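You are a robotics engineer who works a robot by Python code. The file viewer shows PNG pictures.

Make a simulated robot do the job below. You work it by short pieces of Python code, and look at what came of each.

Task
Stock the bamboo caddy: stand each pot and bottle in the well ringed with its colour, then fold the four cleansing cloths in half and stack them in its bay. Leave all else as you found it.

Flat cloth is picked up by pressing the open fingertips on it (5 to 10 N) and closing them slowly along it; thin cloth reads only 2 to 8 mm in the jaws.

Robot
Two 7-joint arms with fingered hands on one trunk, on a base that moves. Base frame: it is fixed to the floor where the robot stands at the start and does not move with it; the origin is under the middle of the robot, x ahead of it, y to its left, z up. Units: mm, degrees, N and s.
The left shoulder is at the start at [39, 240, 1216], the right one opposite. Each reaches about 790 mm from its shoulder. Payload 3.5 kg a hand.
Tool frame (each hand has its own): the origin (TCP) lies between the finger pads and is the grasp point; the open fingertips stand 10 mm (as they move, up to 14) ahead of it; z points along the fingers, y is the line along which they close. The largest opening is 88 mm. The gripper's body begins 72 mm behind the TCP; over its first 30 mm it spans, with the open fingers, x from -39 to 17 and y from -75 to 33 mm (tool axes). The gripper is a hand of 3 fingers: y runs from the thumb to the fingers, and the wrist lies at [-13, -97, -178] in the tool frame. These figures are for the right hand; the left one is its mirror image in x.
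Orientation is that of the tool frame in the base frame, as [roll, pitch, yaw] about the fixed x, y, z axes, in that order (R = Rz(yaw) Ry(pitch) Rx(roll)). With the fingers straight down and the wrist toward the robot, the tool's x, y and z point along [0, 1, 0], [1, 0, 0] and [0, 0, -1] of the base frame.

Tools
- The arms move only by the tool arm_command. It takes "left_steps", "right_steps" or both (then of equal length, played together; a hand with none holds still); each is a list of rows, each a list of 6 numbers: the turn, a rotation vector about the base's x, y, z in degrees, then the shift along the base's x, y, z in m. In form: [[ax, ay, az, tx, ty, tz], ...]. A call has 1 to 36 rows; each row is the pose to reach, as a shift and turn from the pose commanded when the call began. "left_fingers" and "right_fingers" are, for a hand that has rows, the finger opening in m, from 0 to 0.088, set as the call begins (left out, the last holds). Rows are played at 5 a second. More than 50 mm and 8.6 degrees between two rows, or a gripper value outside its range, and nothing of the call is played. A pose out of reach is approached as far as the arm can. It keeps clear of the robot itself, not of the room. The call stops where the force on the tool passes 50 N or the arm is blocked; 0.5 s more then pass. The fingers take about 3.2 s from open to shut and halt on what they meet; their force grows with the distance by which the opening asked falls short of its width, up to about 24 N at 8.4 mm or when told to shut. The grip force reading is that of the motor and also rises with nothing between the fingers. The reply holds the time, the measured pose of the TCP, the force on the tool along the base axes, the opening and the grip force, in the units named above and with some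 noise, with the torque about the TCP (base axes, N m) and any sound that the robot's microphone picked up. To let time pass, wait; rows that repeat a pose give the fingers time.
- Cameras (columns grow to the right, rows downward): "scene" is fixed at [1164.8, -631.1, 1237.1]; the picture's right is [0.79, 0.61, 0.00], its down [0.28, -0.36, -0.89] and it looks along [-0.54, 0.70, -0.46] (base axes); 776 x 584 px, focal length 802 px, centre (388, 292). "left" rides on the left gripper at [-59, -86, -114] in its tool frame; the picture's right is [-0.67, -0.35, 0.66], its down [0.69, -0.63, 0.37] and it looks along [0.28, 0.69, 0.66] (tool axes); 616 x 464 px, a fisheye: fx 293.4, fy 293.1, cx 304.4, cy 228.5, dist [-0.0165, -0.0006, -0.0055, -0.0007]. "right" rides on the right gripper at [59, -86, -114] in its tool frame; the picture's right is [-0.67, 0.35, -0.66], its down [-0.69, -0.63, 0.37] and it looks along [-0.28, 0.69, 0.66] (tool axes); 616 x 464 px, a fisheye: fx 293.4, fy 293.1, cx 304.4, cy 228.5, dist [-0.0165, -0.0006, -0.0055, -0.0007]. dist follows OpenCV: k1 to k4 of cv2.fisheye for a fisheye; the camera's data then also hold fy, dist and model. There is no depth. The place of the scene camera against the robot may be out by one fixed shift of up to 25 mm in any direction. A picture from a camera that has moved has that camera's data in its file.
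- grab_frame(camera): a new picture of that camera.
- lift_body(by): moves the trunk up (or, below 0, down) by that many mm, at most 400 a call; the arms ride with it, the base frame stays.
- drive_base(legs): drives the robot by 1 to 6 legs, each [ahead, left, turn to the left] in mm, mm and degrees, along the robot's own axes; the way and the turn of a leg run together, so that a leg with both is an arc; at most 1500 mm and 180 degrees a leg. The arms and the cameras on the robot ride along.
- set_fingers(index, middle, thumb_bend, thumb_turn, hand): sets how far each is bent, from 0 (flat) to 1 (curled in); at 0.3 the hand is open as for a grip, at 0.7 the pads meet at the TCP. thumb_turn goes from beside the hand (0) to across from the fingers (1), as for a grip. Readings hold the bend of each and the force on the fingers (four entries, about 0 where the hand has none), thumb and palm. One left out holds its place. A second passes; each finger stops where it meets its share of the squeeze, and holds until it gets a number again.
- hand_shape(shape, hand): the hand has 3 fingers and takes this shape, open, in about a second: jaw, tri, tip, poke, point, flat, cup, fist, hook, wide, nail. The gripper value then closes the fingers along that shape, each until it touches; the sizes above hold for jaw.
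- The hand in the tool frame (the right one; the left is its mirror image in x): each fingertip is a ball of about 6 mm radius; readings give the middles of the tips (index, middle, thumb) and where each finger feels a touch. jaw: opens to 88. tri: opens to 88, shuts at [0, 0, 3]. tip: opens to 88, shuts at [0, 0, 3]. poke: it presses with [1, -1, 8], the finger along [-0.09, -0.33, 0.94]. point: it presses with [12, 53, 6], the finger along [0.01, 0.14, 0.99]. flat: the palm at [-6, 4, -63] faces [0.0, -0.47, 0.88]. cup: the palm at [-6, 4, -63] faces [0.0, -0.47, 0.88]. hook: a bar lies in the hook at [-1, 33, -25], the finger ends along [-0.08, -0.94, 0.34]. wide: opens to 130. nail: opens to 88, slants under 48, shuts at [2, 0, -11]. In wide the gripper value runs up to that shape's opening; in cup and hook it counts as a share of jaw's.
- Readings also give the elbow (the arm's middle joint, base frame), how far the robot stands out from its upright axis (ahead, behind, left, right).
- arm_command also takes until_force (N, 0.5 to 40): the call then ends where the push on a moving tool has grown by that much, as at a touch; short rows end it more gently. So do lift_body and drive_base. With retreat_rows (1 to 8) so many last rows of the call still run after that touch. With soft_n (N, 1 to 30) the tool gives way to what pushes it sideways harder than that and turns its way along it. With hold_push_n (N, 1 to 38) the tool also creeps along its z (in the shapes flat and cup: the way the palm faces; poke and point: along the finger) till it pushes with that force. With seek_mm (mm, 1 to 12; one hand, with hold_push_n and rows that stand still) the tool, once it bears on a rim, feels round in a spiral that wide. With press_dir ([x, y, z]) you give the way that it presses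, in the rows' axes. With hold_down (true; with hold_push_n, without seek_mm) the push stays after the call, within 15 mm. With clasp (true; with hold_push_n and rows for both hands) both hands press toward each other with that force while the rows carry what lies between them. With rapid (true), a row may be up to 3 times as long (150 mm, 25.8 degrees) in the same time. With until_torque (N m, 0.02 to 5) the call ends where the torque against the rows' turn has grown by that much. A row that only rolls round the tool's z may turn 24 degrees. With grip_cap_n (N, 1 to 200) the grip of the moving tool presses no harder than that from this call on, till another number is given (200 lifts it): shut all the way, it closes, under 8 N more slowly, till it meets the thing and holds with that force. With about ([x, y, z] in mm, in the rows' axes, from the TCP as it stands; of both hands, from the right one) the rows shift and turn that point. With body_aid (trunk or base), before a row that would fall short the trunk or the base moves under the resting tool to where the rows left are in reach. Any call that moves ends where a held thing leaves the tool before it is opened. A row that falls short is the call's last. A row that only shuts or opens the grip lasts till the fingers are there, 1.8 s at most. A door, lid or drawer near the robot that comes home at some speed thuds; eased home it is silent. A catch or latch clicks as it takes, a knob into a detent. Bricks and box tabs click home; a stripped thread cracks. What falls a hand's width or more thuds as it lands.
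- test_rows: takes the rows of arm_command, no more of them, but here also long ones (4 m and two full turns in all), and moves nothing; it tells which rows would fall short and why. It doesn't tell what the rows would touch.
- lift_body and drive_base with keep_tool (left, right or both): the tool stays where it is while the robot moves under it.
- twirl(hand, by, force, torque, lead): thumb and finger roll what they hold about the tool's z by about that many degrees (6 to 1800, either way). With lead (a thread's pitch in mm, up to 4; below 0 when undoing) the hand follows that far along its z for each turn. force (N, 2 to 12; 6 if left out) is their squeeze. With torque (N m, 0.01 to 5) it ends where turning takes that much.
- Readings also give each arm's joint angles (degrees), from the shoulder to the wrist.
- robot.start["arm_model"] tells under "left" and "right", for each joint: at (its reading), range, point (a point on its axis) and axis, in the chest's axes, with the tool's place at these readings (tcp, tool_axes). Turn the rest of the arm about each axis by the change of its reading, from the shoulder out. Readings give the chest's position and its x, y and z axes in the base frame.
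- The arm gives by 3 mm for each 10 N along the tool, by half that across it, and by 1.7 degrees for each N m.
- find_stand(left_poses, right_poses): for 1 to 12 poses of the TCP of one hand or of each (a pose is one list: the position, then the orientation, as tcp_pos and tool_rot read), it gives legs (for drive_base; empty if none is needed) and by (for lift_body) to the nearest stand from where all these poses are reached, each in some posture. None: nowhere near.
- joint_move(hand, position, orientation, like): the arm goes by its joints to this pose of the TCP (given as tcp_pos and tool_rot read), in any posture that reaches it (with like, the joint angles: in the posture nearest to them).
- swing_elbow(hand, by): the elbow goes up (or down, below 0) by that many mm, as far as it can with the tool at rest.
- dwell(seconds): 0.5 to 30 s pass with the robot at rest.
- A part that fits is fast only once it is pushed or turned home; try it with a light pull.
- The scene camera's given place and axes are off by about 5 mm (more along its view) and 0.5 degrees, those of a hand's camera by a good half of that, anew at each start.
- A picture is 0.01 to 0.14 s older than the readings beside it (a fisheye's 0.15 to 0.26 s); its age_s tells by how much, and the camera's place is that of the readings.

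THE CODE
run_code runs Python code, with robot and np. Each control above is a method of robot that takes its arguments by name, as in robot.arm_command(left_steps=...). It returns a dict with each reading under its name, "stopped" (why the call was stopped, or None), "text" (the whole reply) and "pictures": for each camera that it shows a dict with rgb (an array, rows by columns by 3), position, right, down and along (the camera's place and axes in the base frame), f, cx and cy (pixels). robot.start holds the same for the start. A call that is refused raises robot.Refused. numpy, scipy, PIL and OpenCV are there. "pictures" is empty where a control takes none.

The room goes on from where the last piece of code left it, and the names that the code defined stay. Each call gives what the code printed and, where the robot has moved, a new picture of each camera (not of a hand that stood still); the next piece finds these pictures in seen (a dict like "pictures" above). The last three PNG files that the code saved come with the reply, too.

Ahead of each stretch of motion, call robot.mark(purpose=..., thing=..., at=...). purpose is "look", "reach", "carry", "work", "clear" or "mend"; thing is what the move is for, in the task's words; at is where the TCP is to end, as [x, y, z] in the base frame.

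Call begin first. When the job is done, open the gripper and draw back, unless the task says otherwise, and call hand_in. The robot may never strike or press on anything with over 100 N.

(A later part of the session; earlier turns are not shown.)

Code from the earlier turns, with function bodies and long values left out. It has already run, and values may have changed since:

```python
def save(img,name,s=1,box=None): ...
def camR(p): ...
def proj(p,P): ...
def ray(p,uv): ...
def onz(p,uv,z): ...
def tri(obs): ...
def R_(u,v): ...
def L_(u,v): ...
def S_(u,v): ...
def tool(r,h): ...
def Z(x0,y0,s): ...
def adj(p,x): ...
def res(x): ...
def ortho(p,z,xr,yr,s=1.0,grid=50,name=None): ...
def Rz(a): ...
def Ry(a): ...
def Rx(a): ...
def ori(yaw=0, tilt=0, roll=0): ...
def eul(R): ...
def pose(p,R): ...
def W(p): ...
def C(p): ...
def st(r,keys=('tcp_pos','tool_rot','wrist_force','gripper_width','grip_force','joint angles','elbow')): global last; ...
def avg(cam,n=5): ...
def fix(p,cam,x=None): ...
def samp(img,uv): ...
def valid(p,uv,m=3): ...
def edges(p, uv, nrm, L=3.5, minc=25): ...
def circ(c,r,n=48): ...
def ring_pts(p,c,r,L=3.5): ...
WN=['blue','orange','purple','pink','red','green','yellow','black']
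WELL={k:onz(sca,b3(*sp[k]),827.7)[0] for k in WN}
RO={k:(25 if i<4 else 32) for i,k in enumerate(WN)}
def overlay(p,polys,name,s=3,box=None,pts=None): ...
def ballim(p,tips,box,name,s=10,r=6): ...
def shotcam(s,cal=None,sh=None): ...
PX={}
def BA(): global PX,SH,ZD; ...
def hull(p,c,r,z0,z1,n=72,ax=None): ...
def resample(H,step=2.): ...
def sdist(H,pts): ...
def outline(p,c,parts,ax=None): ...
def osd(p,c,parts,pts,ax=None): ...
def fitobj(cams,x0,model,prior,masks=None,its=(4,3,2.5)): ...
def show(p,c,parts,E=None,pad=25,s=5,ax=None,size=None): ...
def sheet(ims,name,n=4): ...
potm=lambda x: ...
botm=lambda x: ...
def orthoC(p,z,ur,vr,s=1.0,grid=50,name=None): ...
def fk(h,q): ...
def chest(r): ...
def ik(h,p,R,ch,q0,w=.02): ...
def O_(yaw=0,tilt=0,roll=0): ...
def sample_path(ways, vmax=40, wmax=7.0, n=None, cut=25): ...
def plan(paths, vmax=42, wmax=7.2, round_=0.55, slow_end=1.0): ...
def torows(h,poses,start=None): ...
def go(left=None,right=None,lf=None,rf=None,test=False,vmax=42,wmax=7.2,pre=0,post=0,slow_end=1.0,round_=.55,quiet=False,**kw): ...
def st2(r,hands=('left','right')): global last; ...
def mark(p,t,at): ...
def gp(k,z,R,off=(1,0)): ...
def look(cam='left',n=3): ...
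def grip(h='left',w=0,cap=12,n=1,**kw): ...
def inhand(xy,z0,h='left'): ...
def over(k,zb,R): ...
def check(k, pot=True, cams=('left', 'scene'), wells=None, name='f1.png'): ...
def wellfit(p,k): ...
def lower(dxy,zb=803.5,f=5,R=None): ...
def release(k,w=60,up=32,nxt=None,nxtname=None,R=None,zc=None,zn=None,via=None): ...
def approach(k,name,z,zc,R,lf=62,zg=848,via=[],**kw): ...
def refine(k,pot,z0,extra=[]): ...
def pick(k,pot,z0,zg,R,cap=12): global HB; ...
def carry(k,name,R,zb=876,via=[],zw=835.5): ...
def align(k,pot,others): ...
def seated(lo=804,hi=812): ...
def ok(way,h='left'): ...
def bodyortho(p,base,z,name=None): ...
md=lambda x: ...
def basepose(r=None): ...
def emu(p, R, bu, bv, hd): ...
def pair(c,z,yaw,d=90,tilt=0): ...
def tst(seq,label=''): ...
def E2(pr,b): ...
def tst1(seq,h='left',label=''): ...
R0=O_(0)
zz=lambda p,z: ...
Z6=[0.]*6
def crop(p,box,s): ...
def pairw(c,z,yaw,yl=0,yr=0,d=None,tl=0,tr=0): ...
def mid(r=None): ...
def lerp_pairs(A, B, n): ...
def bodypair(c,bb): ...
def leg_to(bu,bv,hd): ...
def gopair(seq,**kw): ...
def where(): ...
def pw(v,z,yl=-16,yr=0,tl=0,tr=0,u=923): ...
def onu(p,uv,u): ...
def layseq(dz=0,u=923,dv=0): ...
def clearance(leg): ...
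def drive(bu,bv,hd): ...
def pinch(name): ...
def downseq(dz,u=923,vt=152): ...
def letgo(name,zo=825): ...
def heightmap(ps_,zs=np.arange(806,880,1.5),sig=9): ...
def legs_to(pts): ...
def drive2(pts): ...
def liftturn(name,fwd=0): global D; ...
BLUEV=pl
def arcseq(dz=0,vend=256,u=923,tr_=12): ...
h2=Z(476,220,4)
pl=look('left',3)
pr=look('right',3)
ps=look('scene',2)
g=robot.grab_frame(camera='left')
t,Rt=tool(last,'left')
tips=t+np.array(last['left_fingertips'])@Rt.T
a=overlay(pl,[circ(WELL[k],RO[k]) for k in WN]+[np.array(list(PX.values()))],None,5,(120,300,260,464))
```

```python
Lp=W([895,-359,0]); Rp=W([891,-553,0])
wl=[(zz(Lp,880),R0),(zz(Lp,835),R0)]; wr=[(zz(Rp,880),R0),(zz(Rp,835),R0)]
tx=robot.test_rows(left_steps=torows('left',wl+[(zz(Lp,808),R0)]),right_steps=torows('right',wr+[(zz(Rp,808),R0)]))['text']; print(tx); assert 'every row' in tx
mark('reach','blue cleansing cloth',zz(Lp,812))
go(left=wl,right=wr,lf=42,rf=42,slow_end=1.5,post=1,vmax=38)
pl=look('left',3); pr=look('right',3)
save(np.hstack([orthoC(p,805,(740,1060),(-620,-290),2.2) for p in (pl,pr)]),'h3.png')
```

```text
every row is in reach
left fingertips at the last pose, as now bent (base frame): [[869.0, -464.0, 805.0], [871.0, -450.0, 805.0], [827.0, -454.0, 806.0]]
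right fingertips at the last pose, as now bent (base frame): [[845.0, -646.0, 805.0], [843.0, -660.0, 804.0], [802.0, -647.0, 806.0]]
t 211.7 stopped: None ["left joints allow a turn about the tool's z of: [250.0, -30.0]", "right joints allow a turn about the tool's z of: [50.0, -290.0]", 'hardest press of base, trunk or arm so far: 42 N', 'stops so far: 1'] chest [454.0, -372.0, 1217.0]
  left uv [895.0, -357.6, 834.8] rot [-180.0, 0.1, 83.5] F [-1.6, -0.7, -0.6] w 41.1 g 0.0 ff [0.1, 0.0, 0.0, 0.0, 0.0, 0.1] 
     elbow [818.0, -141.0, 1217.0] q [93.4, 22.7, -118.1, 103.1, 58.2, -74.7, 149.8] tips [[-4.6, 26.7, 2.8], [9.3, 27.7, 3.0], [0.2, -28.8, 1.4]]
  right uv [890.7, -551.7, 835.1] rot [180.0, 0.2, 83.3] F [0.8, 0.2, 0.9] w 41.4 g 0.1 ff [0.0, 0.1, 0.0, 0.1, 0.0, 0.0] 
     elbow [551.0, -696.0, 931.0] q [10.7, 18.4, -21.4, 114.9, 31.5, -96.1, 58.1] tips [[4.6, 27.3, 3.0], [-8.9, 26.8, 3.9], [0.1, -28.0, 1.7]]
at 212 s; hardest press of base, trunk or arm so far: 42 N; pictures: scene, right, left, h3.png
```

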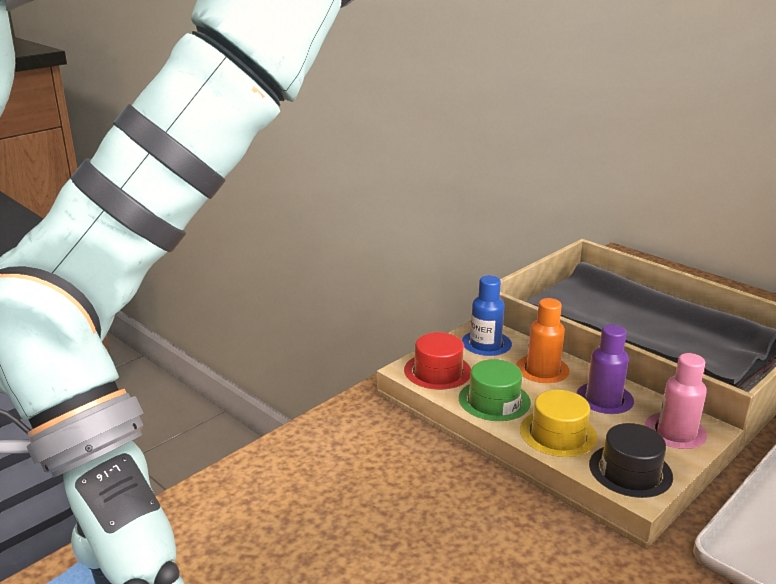

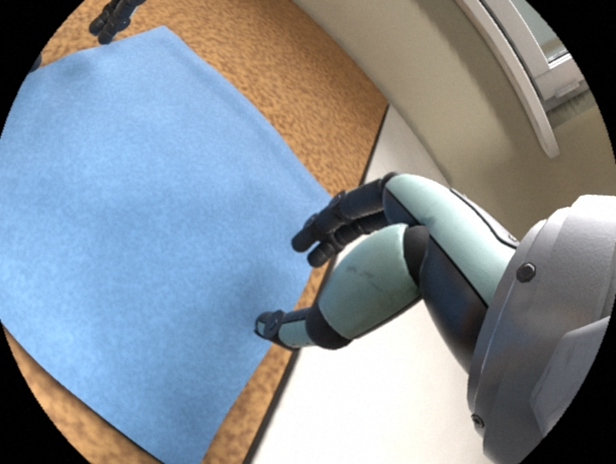

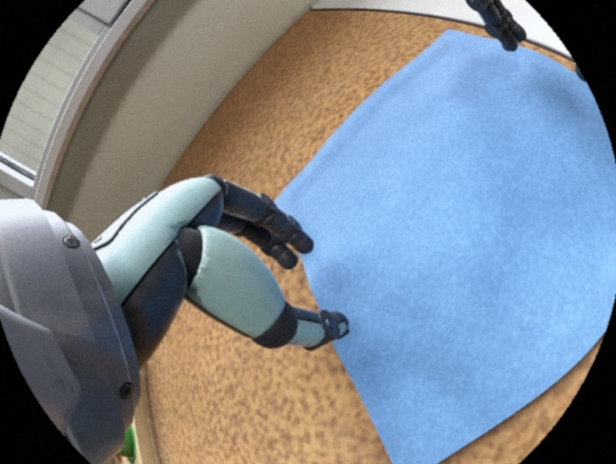

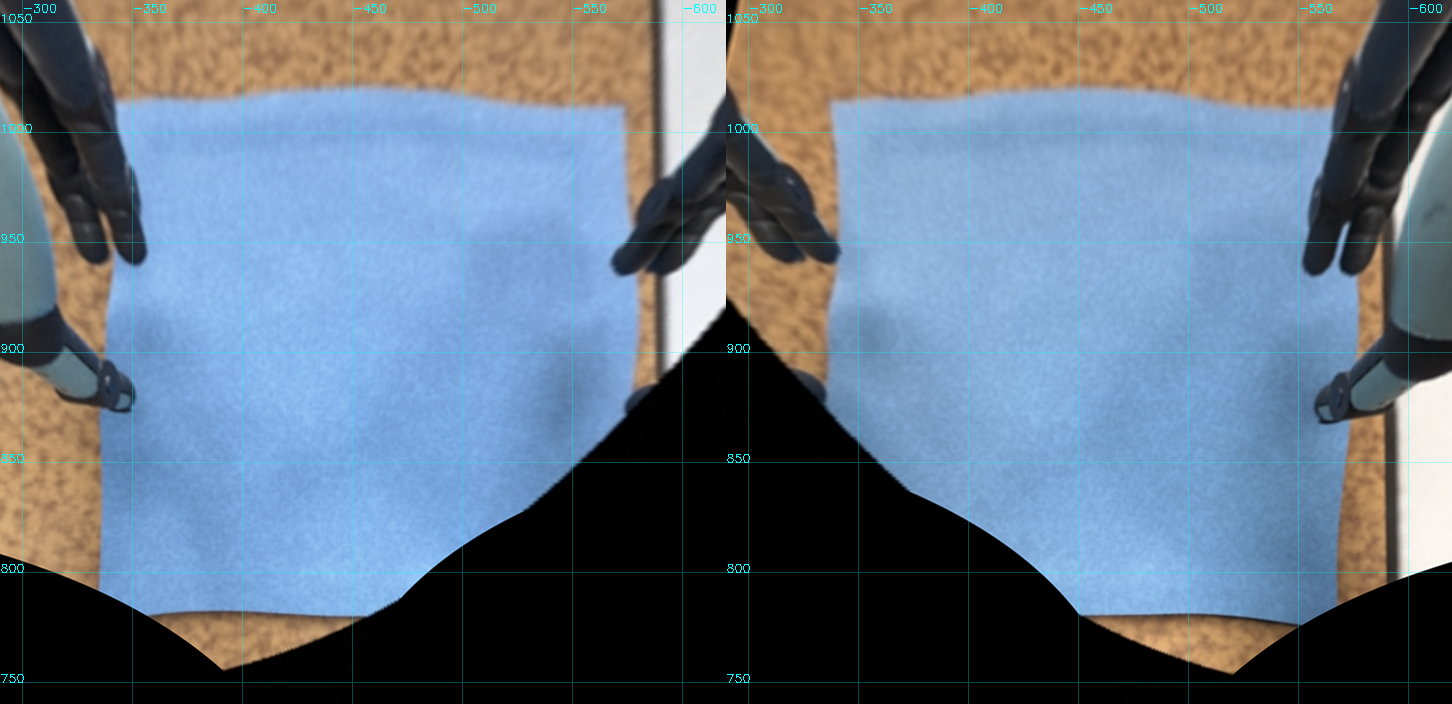

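```python
Lp=W([896.5,-359.5,0]); Rp=W([893,-553,0])
go(left=[(zz(Lp,819),R0)],right=[(zz(Rp,819),R0)],vmax=15)
pinch('blue cleansing cloth')
```

```text
t 212.7 stopped: None ["left joints allow a turn about the tool's z of: [250.0, -30.0]", "right joints allow a turn about the tool's z of: [50.0, -290.0]", 'hardest press of base, trunk or arm so far: 42 N', 'stops so far: 1'] chest [453.0, -372.0, 1217.0]
  left uv [896.1, -358.9, 819.0] rot [-180.0, 0.1, 83.5] F [-0.7, 0.2, -0.2] w 41.1 g 0.1 ff [0.0, 0.0, 0.0, 0.0, 0.0, 0.0] 
     elbow [817.0, -144.0, 1203.0] q [91.1, 21.4, -118.4, 100.4, 56.6, -74.1, 149.4] tips [[-4.6, 26.7, 2.8], [9.3, 27.7, 3.0], [0.2, -28.8, 1.4]]
  right uv [892.9, -552.9, 819.5] rot [-180.0, 0.2, 83.8] F [0.3, 1.1, 1.8] w 41.4 g 0.0 ff [0.0, 0.0, 0.0, 0.0, 0.1, 0.0] 
     elbow [550.0, -699.0, 931.0] q [10.5, 19.3, -22.3, 112.2, 30.0, -91.7, 56.9] tips [[4.6, 27.3, 3.0], [-8.9, 26.8, 3.9], [0.1, -28.0, 1.7]]
t 214.0 stopped: None ["left joints allow a turn about the tool's z of: [250.0, -30.0]", "right joints allow a turn about the tool's z of: [50.0, -290.0]", 'hardest press of base, trunk or arm so far: 42 N', 'stops so far: 1'] chest [453.0, -372.0, 1217.0]
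  left uv [896.6, -359.5, 811.9] rot [179.9, 0.1, 83.5] F [-0.4, 0.1, 5.4] w 41.7 g 0.1 ff [0.0, 0.0, 0.0, 0.0, 0.0, 0.0] 
     elbow [816.0, -146.0, 1196.0] q [90.0, 20.8, -118.5, 99.0, 55.8, -73.8, 149.2] tips [[-4.6, 26.7, 2.8], [9.8, 27.3, 4.0], [0.2, -28.8, 1.4]]
  right uv [892.8, -552.7, 813.0] rot [179.9, 0.2, 83.8] F [1.4, 0.6, 2.0] w 41.4 g 0.1 ff [0.1, 0.0, 0.0, 0.0, 0.1, 0.0] 
     elbow [549.0, -700.0, 931.0] q [10.3, 19.4, -22.8, 111.1, 28.9, -89.9, 56.6] tips [[4.6, 27.3, 3.0], [-8.1, 26.9, 3.0], [0.1, -28.0, 1.7]]
Traceback (most recent call last):
  File "code77", line 4, in <module>
    pinch('blue cleansing cloth')
    ~~~~~^^^^^^^^^^^^^^^^^^^^^^^^
  File "code60", line 5, in pinch
    assert min(r['left_wrist_force'][2],r['right_wrist_force'][2])>3.5
           ^^^^^^^^^^^^^^^^^^^^^^^^^^^^^^^^^^^^^^^^^^^^^^^^^^^^^^^^^^^
AssertionError
at 214 s; hardest press of base, trunk or arm so far: 42 N; pictures: scene, right, left
```

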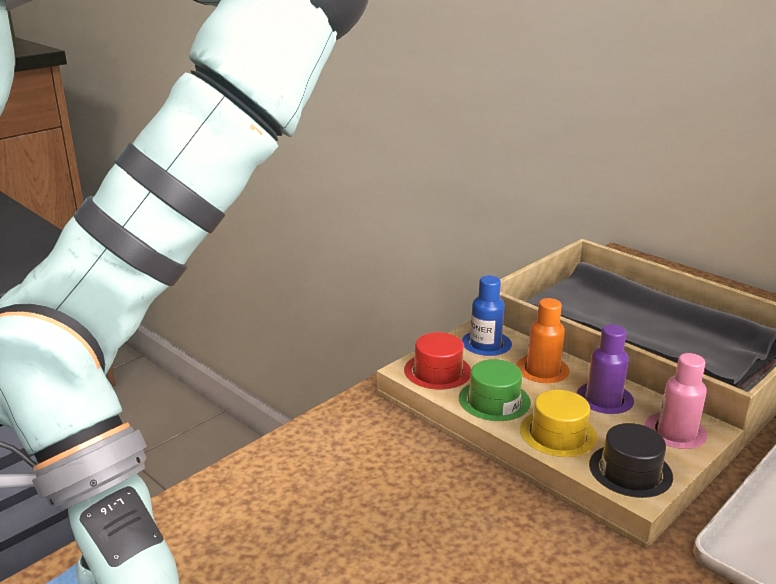

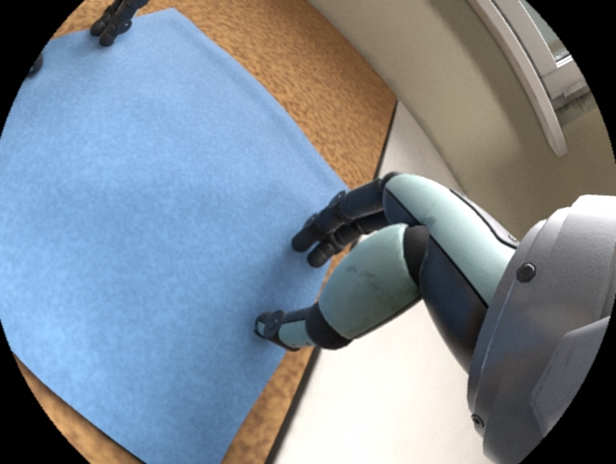

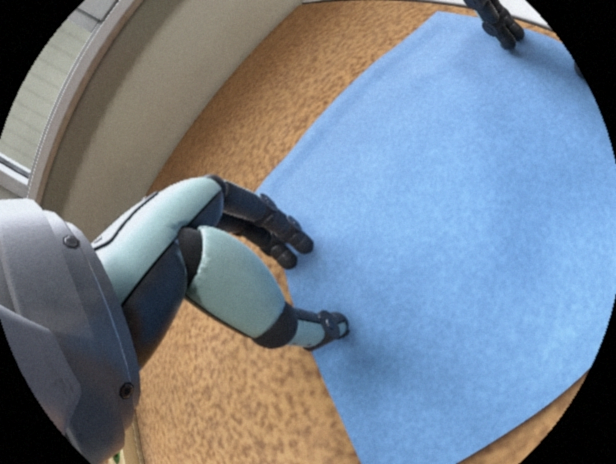

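```python
r=robot.arm_command(left_steps=[Z6]*3,right_steps=[Z6]*3,hold_push_n=7); st2(r)
assert min(r['left_wrist_force'][2],r['right_wrist_force'][2])>3.5
r=robot.arm_command(left_steps=[Z6]*3,right_steps=[Z6]*3,hold_push_n=7,left_fingers=0,right_fingers=0); st2(r)
pl=look('left',2); pr=look('right',2); m,_=mid()
save(np.hstack([orthoC(p,805,(m[0]-150,m[0]+150),(m[1]-150,m[1]+150),2) for p in (pl,pr)]),'h3.png')
```

```text
t 215.1 stopped: None ["left joints allow a turn about the tool's z of: [250.0, -30.0]", "right joints allow a turn about the tool's z of: [50.0, -290.0]", 'hardest press of base, trunk or arm so far: 42 N', 'stops so far: 1'] chest [452.0, -372.0, 1217.0]
  left uv [896.4, -359.2, 811.9] rot [179.8, 0.1, 83.5] F [-1.3, 0.0, 6.8] w 41.7 g 0.1 ff [0.0, 0.0, 0.1, 0.0, 0.0, 0.0] 
     elbow [816.0, -146.0, 1196.0] q [90.0, 20.8, -118.5, 98.9, 55.7, -73.7, 149.1] tips [[-4.6, 26.7, 2.8], [9.0, 27.6, 3.6], [0.2, -28.8, 1.4]]
  right uv [893.2, -552.5, 812.4] rot [179.8, 0.2, 83.8] F [0.7, -0.1, 6.0] w 41.4 g 0.0 ff [0.0, 0.1, 0.0, 0.0, 0.1, 0.0] 
     elbow [549.0, -700.0, 931.0] q [10.3, 19.4, -22.9, 110.8, 28.7, -89.5, 56.5] tips [[4.6, 25.5, 4.2], [-8.1, 26.9, 3.0], [0.1, -28.0, 1.7]]
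t 218.4 stopped: None ["left joints allow a turn about the tool's z of: [250.0, -30.0]", "right joints allow a turn about the tool's z of: [50.0, -290.0]", 'hardest press of base, trunk or arm so far: 42 N', 'stops so far: 1'] chest [451.0, -372.0, 1217.0]
  left uv [896.3, -359.8, 812.7] rot [179.8, 0.2, 83.5] F [0.7, -1.1, 7.5] w 0.0 g 23.9 ff [0.0, 0.0, 0.0, 0.0, 0.1, 0.0] 
     elbow [816.0, -145.0, 1196.0] q [90.0, 20.9, -118.3, 98.9, 55.8, -73.7, 149.0] tips [[-5.1, 3.4, 4.2], [10.7, 1.9, 3.2], [0.0, -12.2, 2.6]]
  right uv [893.1, -552.5, 812.8] rot [180.0, 0.1, 83.8] F [-0.4, 1.8, 9.6] w 0.0 g 23.9 ff [0.1, 0.1, 0.0, 0.0, 0.0, 0.0] 
     elbow [550.0, -700.0, 932.0] q [10.5, 19.4, -22.7, 110.7, 29.2, -89.8, 56.5] tips [[6.2, -0.2, 3.2], [-10.7, -0.9, 2.7], [0.2, -15.0, 3.4]]
at 218 s; hardest press of base, trunk or arm so far: 42 N; pictures: scene, right, left, h3.png
```

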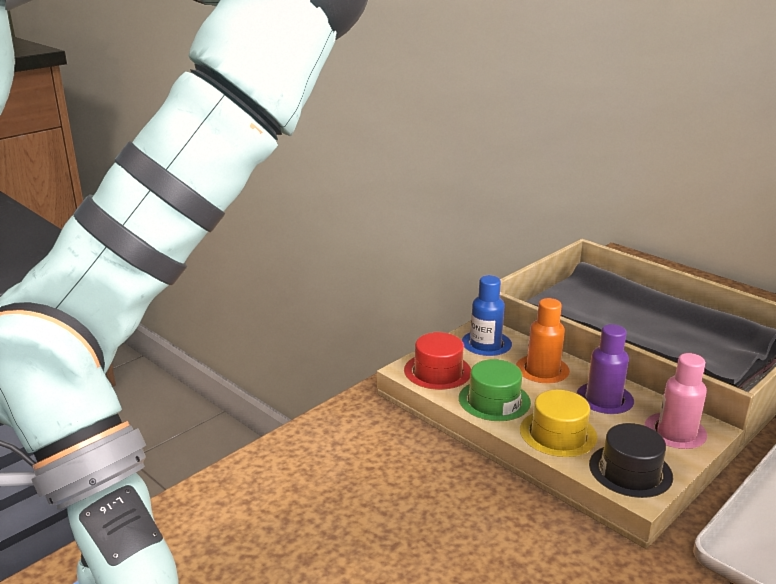

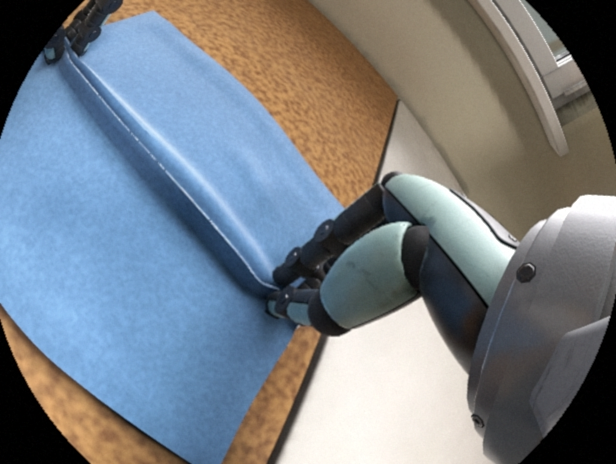

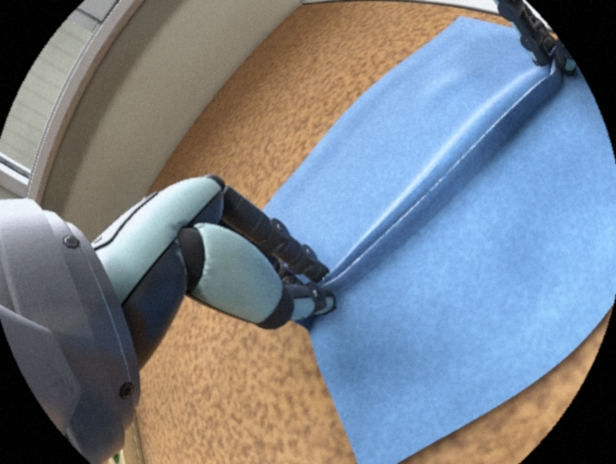

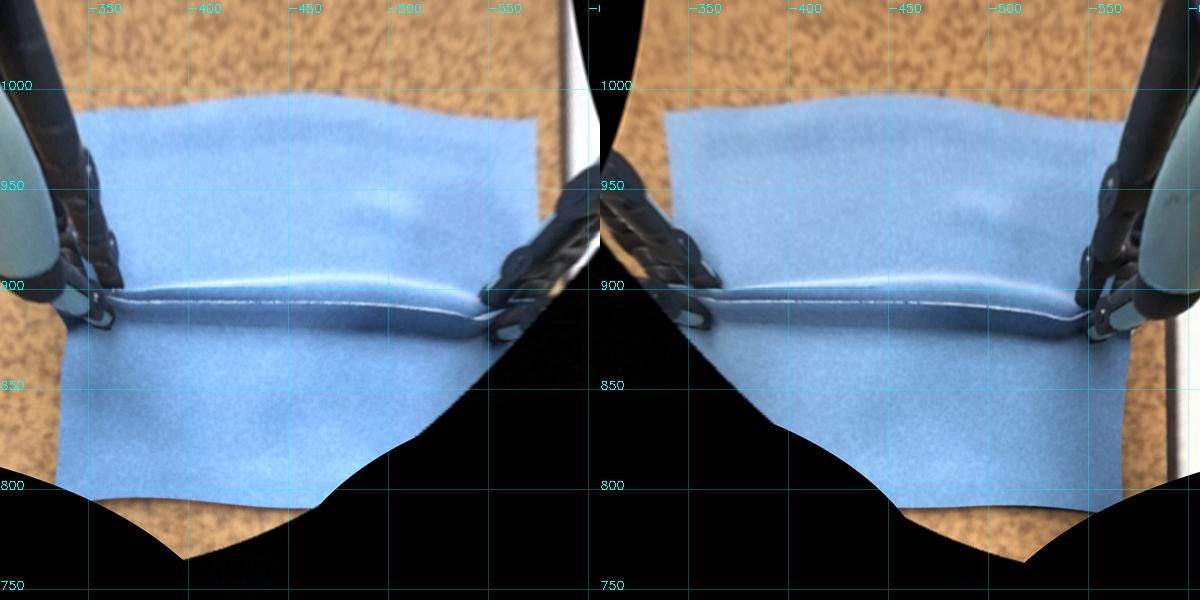

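```python
BB=(479,-178,46)
liftturn('blue cleansing cloth',10)
print(legs_to([BB]))
```

```text
every row is in reach
t 221.7 stopped: None ["left joints allow a turn about the tool's z of: [200.0, -40.0]", "right joints allow a turn about the tool's z of: [60.0, -50.0]", 'hardest press of base, trunk or arm so far: 42 N', 'stops so far: 1'] chest [455.0, -373.0, 1216.0]
  left uv [939.4, -399.9, 1015.8] rot [-179.8, -0.4, 110.2] F [0.3, -1.5, -2.1] w 0.0 g 24.0 ff [0.1, 0.0, 0.0, 0.0, 0.0, 0.1] 
     elbow [793.0, -192.0, 1347.0] q [118.0, 21.0, -108.6, 94.1, 106.3, -88.5, 152.2] tips [[-5.1, 3.4, 4.2], [10.1, 2.0, 2.8], [0.8, -12.4, 2.8]]
  right uv [1070.2, -540.5, 1016.0] rot [-179.9, -0.2, 122.5] F [-0.5, 1.8, 0.8] w 0.0 g 24.2 ff [0.0, 0.1, 0.0, 0.0, 0.0, 0.0] 
     elbow [753.0, -674.0, 1063.0] q [54.6, 20.6, -5.3, 76.5, 74.9, -106.6, 16.0] tips [[6.2, -0.2, 3.2], [-9.1, -2.5, 2.9], [3.3, -14.9, 3.6]]
base [ 458.  -372.2] -1.0 mid [1004.8 -470.2 1015.9] 42.9
([[96.4, 176.3, 47.0]], array([19., 27.]))
at 222 s; hardest press of base, trunk or arm so far: 42 N; pictures: scene, right, left
```

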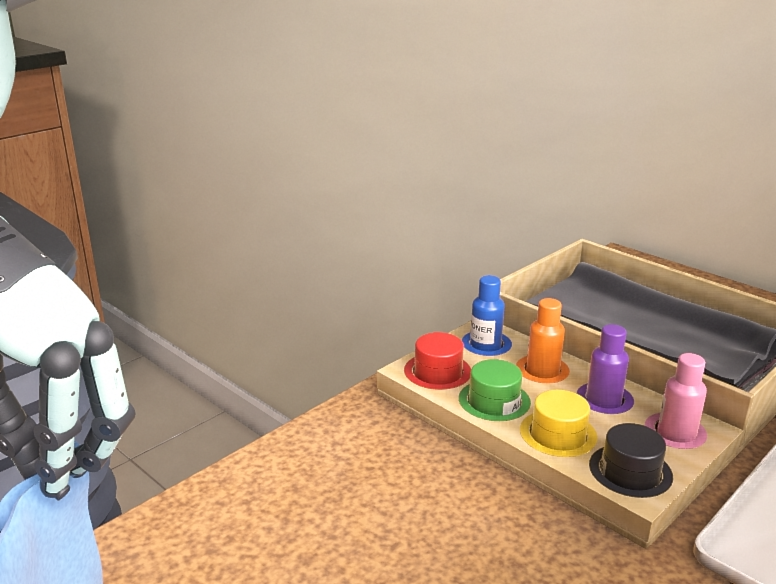

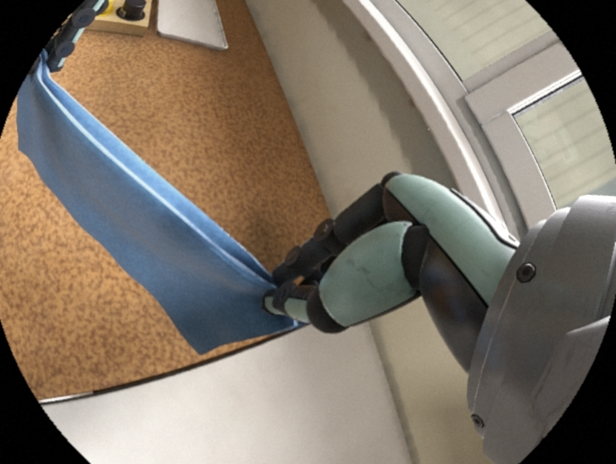

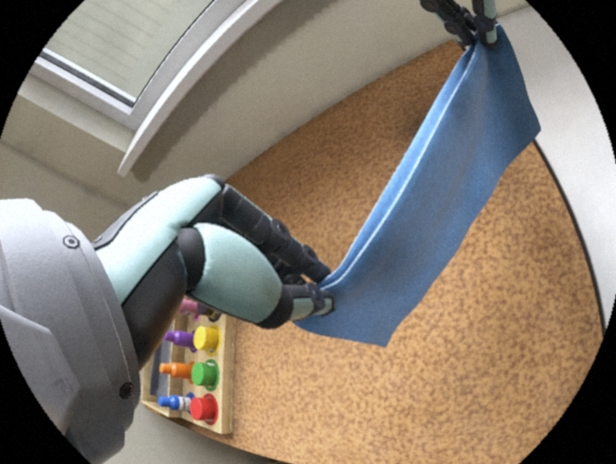

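```python
mark('carry','blue cleansing cloth',W([826,259,864]))
drive2([BB])
def downseq(dz,u=923,vt=152): return [pw(170,995,-16,-5,0,0,u),pw(170,955+dz*.3,-16,-6,0,0,u),pw(vt,914+dz,-16,-6,0,0,u),pw(vt+2,904+dz,-16,-6,0,0,u)]
SEQ=downseq(32,922,160)+arcseq(32,259,922,10)
gopair(SEQ,test=True,vmax=20);
ps=look('scene',2); save(crop(ps,(440,150,776,450),3),'h2.png')
```

```text
[[96.4, 176.3, 47.0]] clear [19. 27.]
t 225.5 stopped: None ['hardest press of base, trunk or arm so far: 42 N', 'stops so far: 1'] chest [484.0, -182.0, 1216.0]
  left uv [840.6, 146.6, 1015.4] rot [-179.8, -0.3, 156.2] F [1.8, -1.5, -1.3] w 0.0 g 24.2 ff [0.1, 0.0, 0.0, 0.0, 0.0, 0.0] 
     elbow [590.0, 185.0, 1346.0] q [117.9, 20.9, -108.6, 94.0, 106.3, -88.5, 152.3] tips [[-4.8, 1.2, 2.7], [9.5, 3.3, 3.9], [4.8, -13.2, 2.6]]
  right uv [1032.1, 142.8, 1015.8] rot [-179.9, -0.2, 168.4] F [-3.5, 1.8, -0.1] w 0.0 g 24.0 ff [0.0, 0.0, 0.0, 0.1, 0.0, 0.0] 
     elbow [908.0, -178.0, 1063.0] q [54.5, 20.6, -5.4, 76.7, 74.9, -106.6, 16.0] tips [[6.2, -0.2, 3.2], [-9.1, -4.3, 2.4], [5.5, -13.5, 2.5]]
base [ 486.5 -180.7] 44.9 mid [ 936.3  144.7 1015.6] 88.8
13 rows: every row is in reach
left fingertips at the last pose, as now bent (base frame): [[855.0, 164.0, 860.0], [841.0, 168.0, 859.0], [843.0, 152.0, 860.0]]
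right fingertips at the last pose, as now bent (base frame): [[1035.0, 144.0, 860.0], [1048.0, 136.0, 860.0], [1032.0, 130.0, 858.0]]
at 226 s; hardest press of base, trunk or arm so far: 42 N; pictures: scene, right, left, h2.png
```

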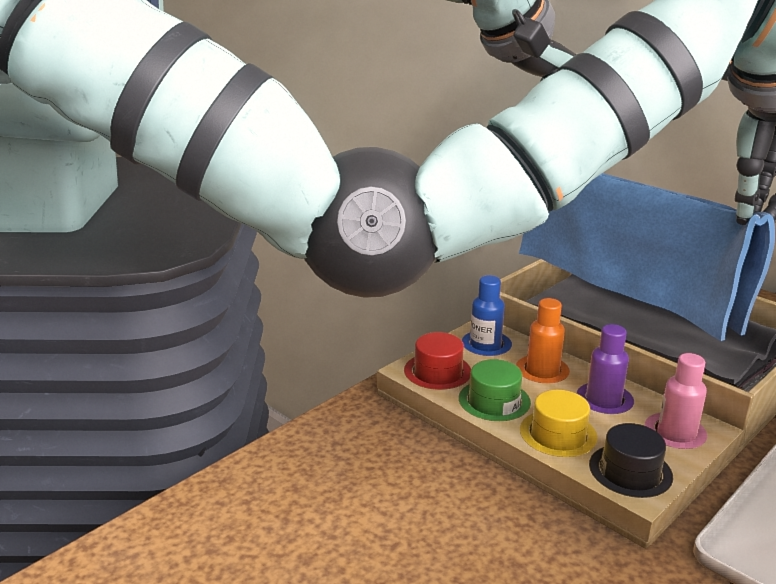

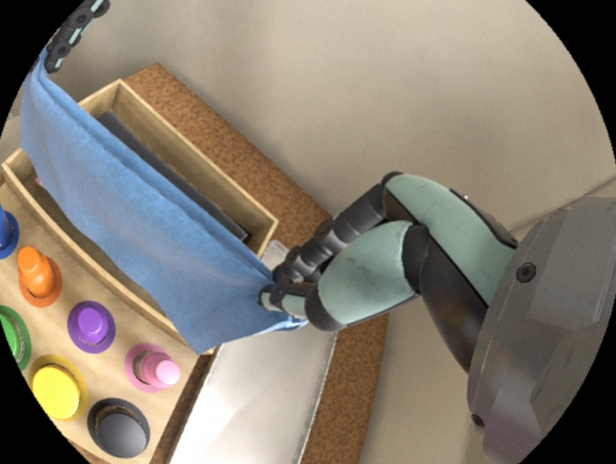

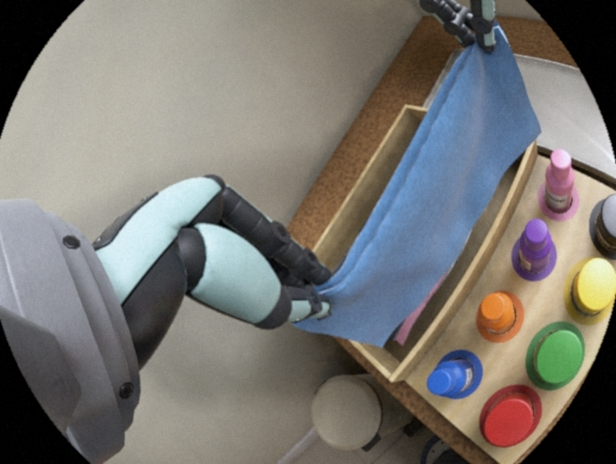

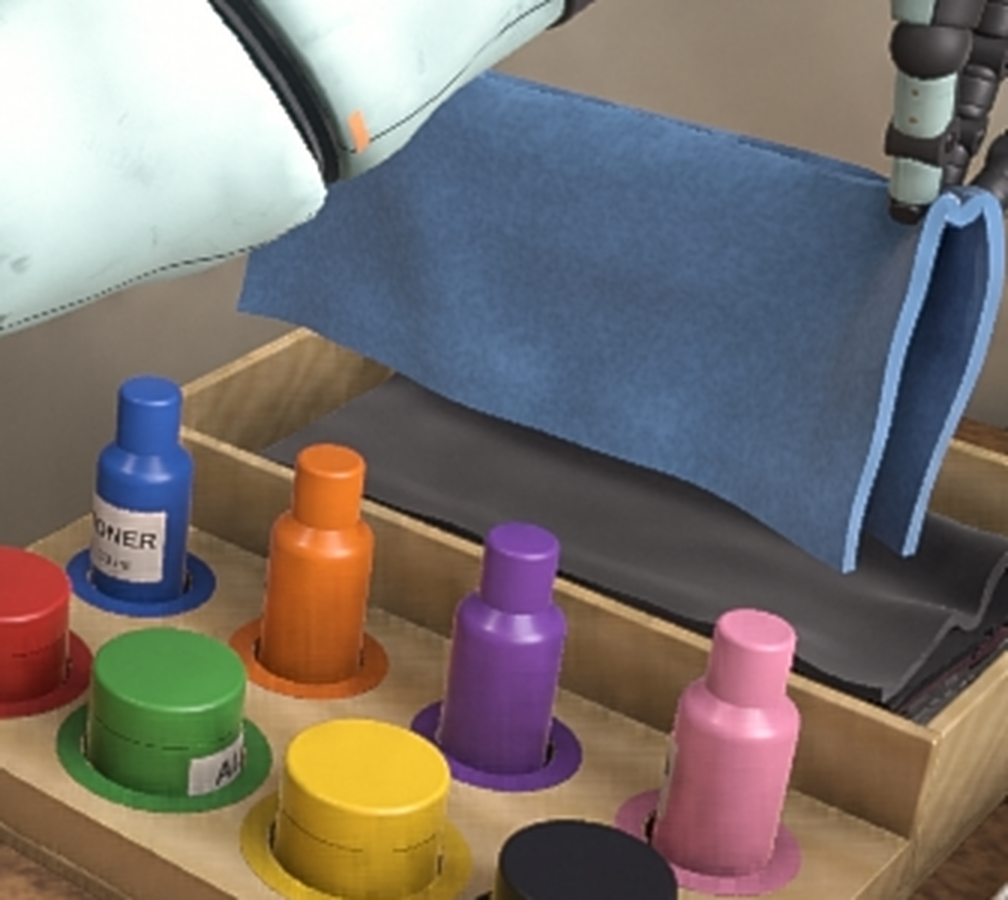

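```python
mark('work','blue cleansing cloth',W([826,259,863]))
gopair(SEQ,vmax=20,round_=.4); where()
pl=look('left',2); pr=look('right',2)
save(np.hstack([orthoC(p,854,(760,1090),(100,330),2.5) for p in (pl,pr)]),'h3.png')
```

```text
t 229.3 stopped: None ["left joints allow a turn about the tool's z of: [150.0, -50.0]", "right joints allow a turn about the tool's z of: [70.0, 0.0]", 'hardest press of base, trunk or arm so far: 42 N', 'stops so far: 1'] chest [484.0, -183.0, 1216.0]
  left uv [825.7, 258.5, 863.2] rot [180.0, -0.2, 169.5] F [2.5, -3.1, 0.1] w 0.0 g 23.8 ff [0.0, 0.0, 0.0, 0.0, 0.1, 0.0] 
     elbow [590.0, 217.0, 1227.0] q [96.6, 18.1, -117.6, 74.0, 92.4, -79.4, 152.0] tips [[-4.8, 1.2, 2.7], [9.9, 4.2, 4.4], [4.6, -13.0, 2.8]]
  right uv [1018.3, 259.5, 862.8] rot [170.0, -0.2, 165.6] F [-2.8, 1.1, 0.9] w 0.0 g 24.6 ff [0.1, 0.0, 0.0, 0.0, 0.0, 0.1] 
     elbow [861.0, -107.0, 1082.0] q [62.8, 7.3, -13.1, 29.2, 60.0, -48.3, -21.7] tips [[5.8, 1.1, 3.4], [-9.1, -4.3, 2.4], [5.5, -13.5, 2.5]]
base [ 486.6 -180.8] 44.9 mid [922. 259. 863.] 90.3
at 229 s; hardest press of base, trunk or arm so far: 42 N; pictures: scene, right, left, h3.png
```

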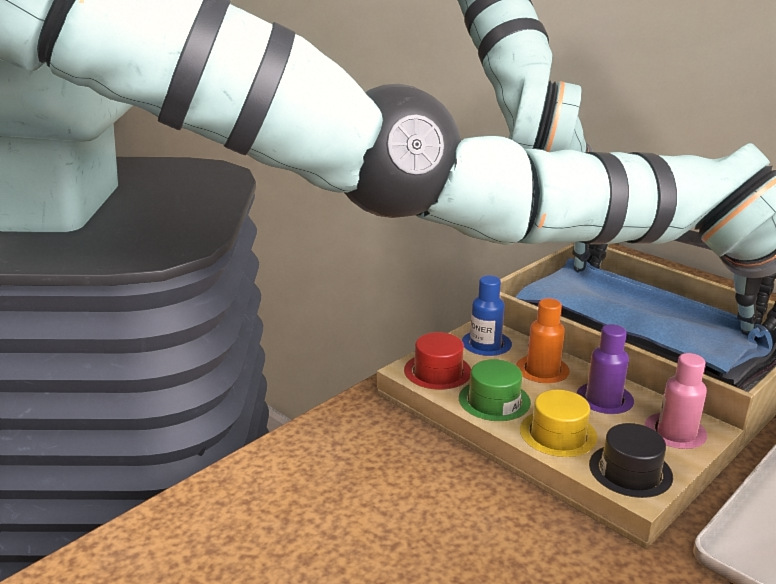

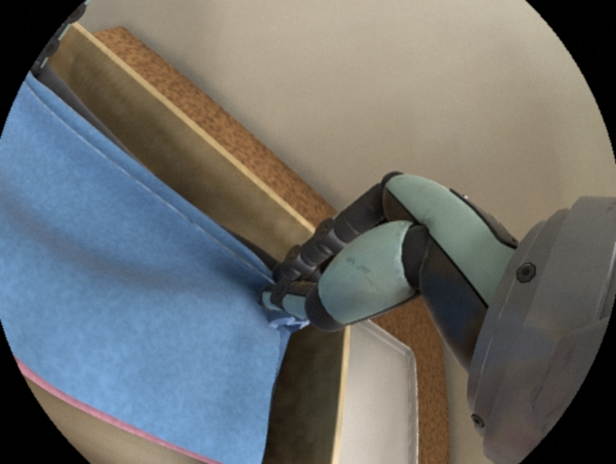

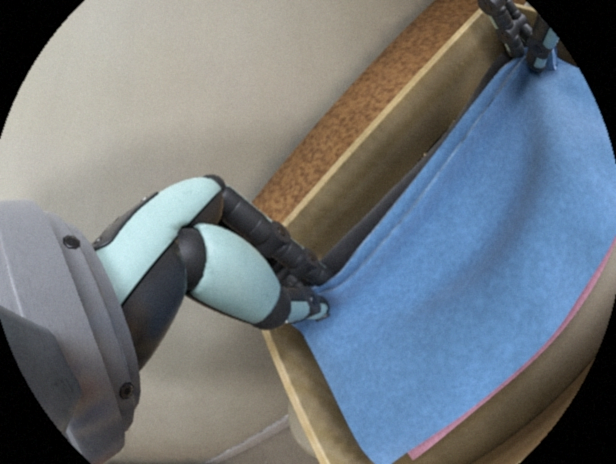

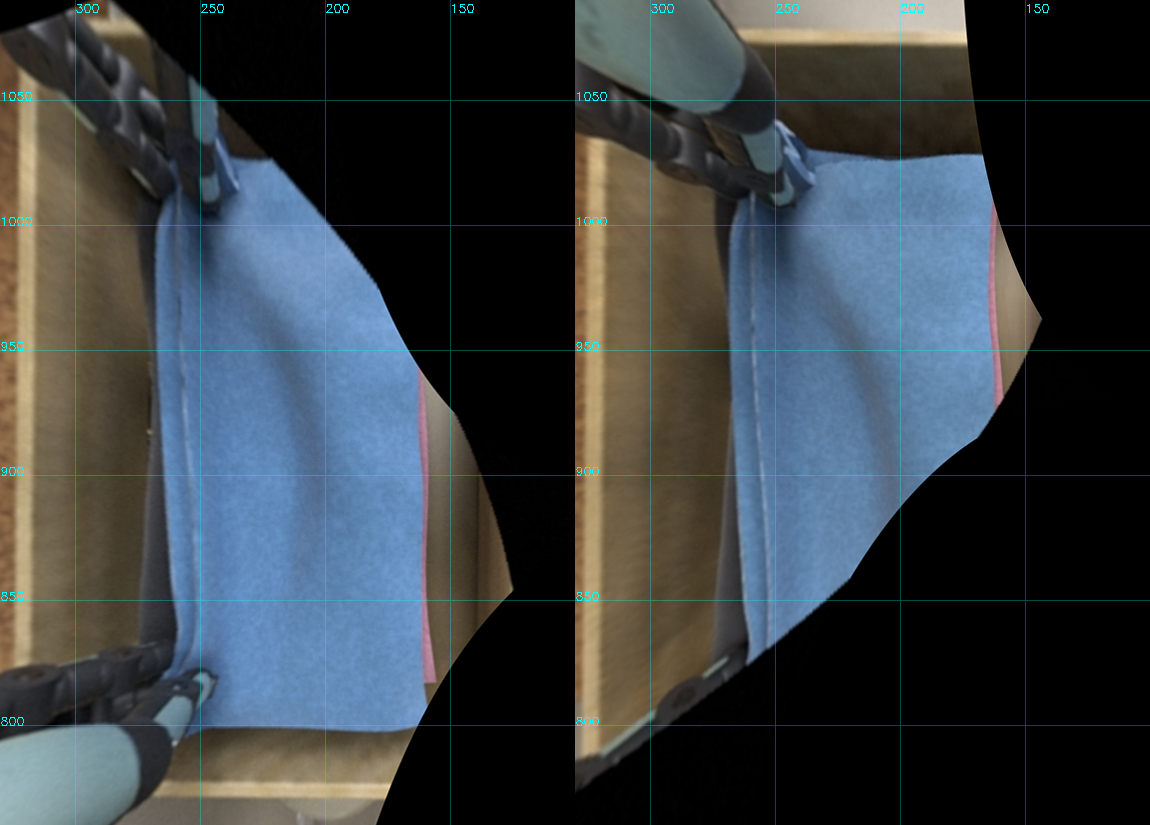

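```python
letgo('blue cleansing cloth',855)
pl=look('left',8); pr=look('right',8); ps=look('scene',4)
heightmap([pl,pr],zs=np.arange(820,885,1.5))
```

```text
t 231.1 stopped: None ["left joints allow a turn about the tool's z of: [150.0, -50.0]", "right joints allow a turn about the tool's z of: [70.0, 0.0]", 'hardest press of base, trunk or arm so far: 42 N', 'stops so far: 1'] chest [484.0, -182.0, 1216.0]
  left uv [825.4, 258.8, 863.0] rot [180.0, -0.2, 169.5] F [0.0, -2.6, 0.0] w 33.0 g 0.1 ff [0.1, 0.1, 0.0, 0.1, 0.0, 0.0] 
     elbow [590.0, 218.0, 1227.0] q [96.6, 18.1, -117.6, 74.1, 92.3, -79.4, 152.1] tips [[-4.5, 21.1, 2.8], [9.2, 20.6, 2.4], [-1.9, -22.4, 1.5]]
  right uv [1017.5, 258.6, 863.2] rot [170.1, 0.0, 165.7] F [-0.1, 1.0, 0.2] w 29.1 g 0.1 ff [0.1, 0.0, 0.0, 0.0, 0.1, 0.0] 
     elbow [861.0, -110.0, 1078.0] q [62.0, 7.5, -13.5, 31.1, 59.4, -49.0, -20.4] tips [[4.8, 20.5, 4.0], [-10.5, 20.8, 3.3], [0.3, -20.9, 2.2]]
t 233.3 stopped: None ["left joints allow a turn about the tool's z of: [70.0, -50.0]", "right joints allow a turn about the tool's z of: [40.0, -50.0]", 'hardest press of base, trunk or arm so far: 42 N', 'stops so far: 1'] chest [483.0, -183.0, 1216.0]
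  left uv [838.5, 215.3, 944.9] rot [179.8, 0.2, 151.5] F [-0.3, -0.7, -1.0] w 32.7 g 0.0 ff [0.0, 0.0, 0.1, 0.0, 0.1, 0.1] 
     elbow [575.0, 228.0, 1291.0] q [106.2, 25.1, -112.6, 90.4, 88.4, -78.5, 143.8] tips [[-4.5, 21.1, 2.8], [9.2, 20.6, 2.4], [-1.9, -22.4, 1.5]]
  right uv [1007.9, 215.8, 944.4] rot [179.9, 0.2, 151.2] F [0.2, 0.4, 0.7] w 29.1 g 0.0 ff [0.0, 0.0, 0.1, 0.0, 0.1, 0.0] 
     elbow [877.0, -142.0, 1059.0] q [56.7, 12.7, -16.7, 63.6, 50.5, -84.5, 28.0] tips [[4.8, 20.7, 2.8], [-10.5, 20.8, 3.3], [0.3, -20.9, 2.2]]
   v: [270, 255, 240, 225, 210, 195, 180, 165]
1030 ['865', '870', '874', '854', '859', '859', '859', '859']
1008 ['856', '860', '854', '853', '854', '856', '856', '846']
986 ['854', '860', '852', '853', '854', '856', '856', '846']
964 ['856', '859', '852?', '853', '859', '860', '859', '820']
942 ['853', '858', '852', '852', '859', '864', '864', '820']
920 ['852', '858', '850', '852', '856?', '864', '864', '862']
898 ['852', '858', '852', '852', '853', '864', '864', '862']
876 ['854', '859', '852', '852', '853', '860', '862', '820']
854 ['858', '862', '852', '852', '852', '856?', '860?', '820']
832 ['858', '864', '854', '852', '852?', '826?', '829?', '822?']
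810 ['828?', '830?', '852?', '852?', '820?', '826?', '830?', '829?']
at 233 s; hardest press of base, trunk or arm so far: 42 N; pictures: scene, right, left, h3.png, h2.png
```

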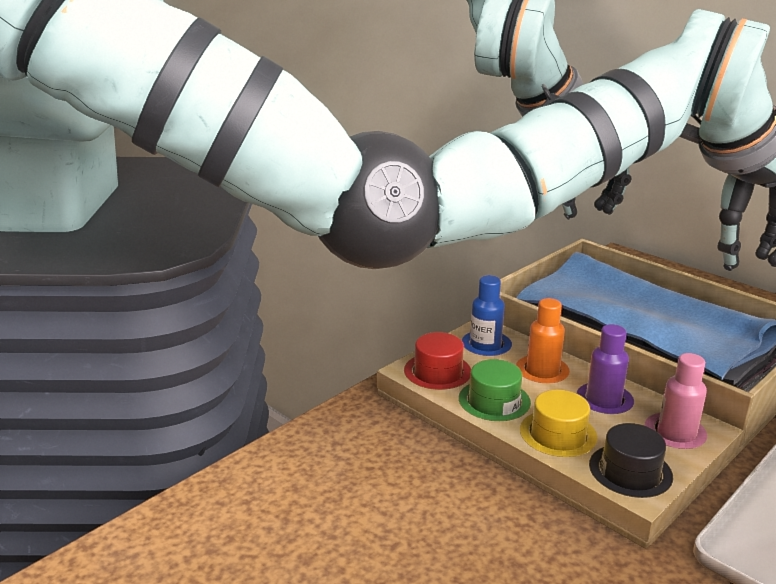

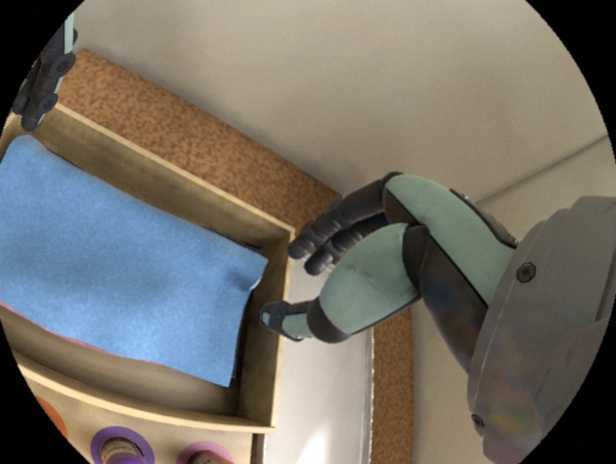

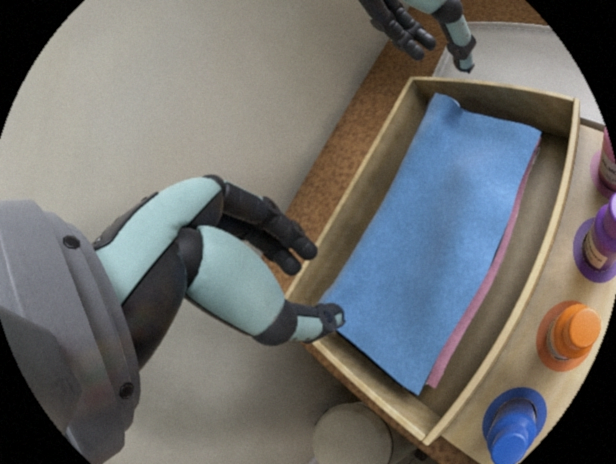

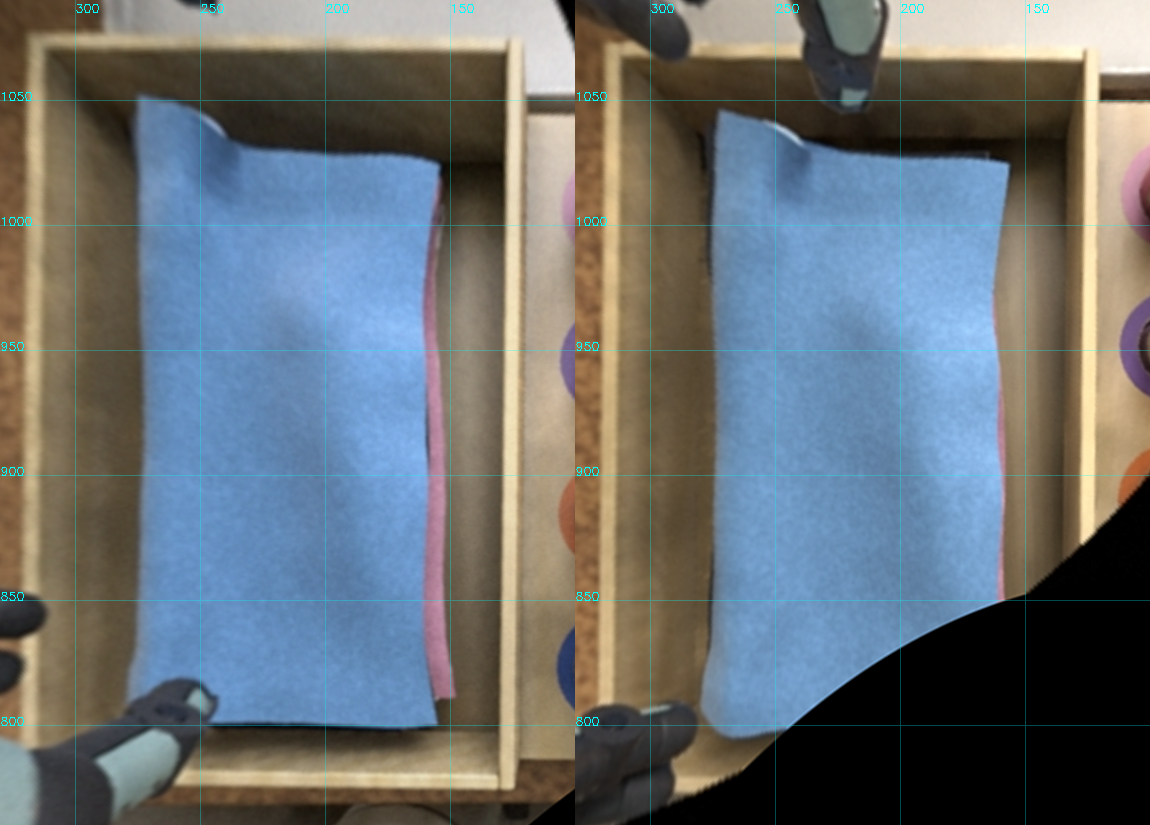

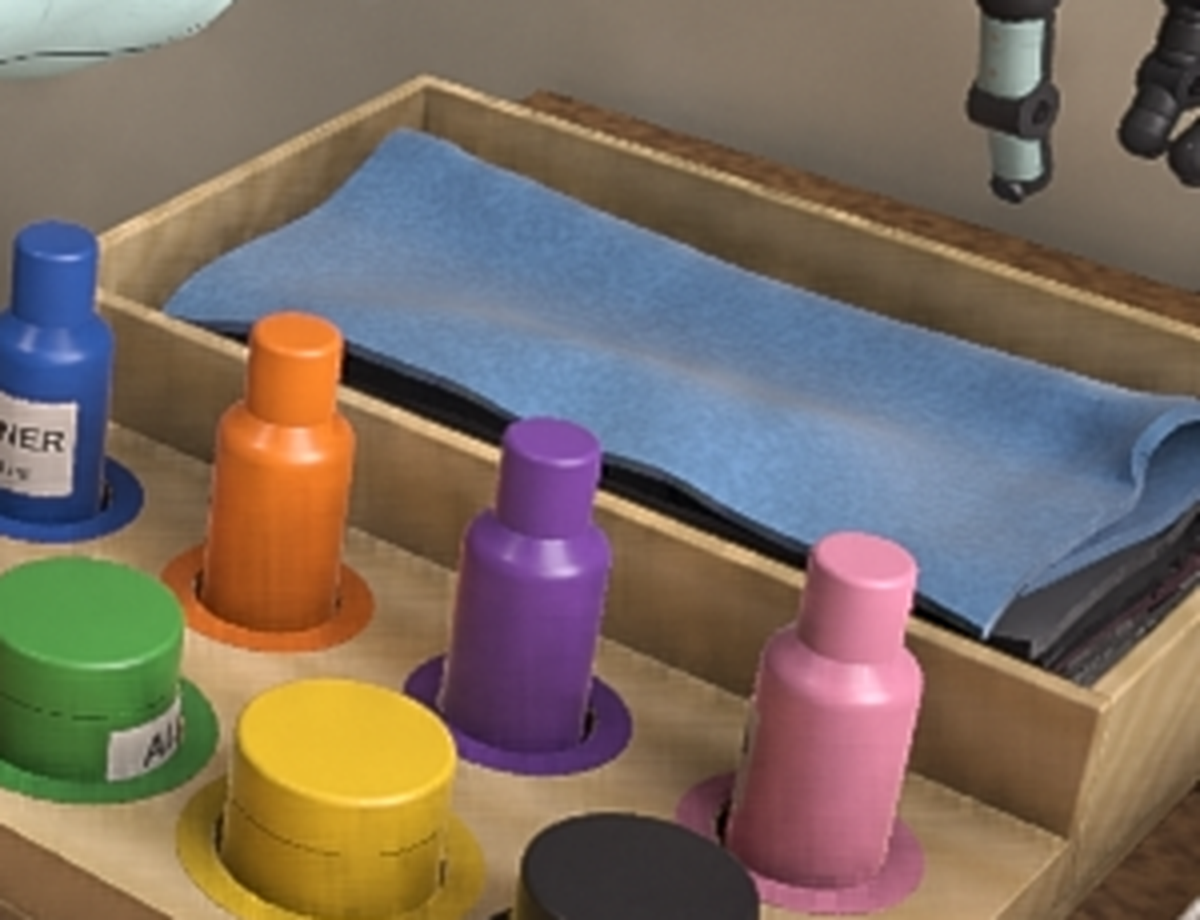

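```python
ps=look('scene',12)
def bright(p,box,s,g=.5):
    q=dict(p); q['rgb']=(255*(p['rgb']/255.)**g).astype(np.uint8); return crop(q,box,s)
save(bright(ps,(505,270,665,360),10,.45),'h1.png')
save(bright(ps,(630,300,776,400),10,.5),'h2.png')
save(np.hstack([bright(pl,(320,200,540,410),4,.7),bright(pr,(0,240,260,400),3.2308*1,.7)[:0].reshape(840,0,3)]),'h3.png')
```

```text
at 233 s; hardest press of base, trunk or arm so far: 42 N; pictures: h1.png, h2.png, h3.png
```

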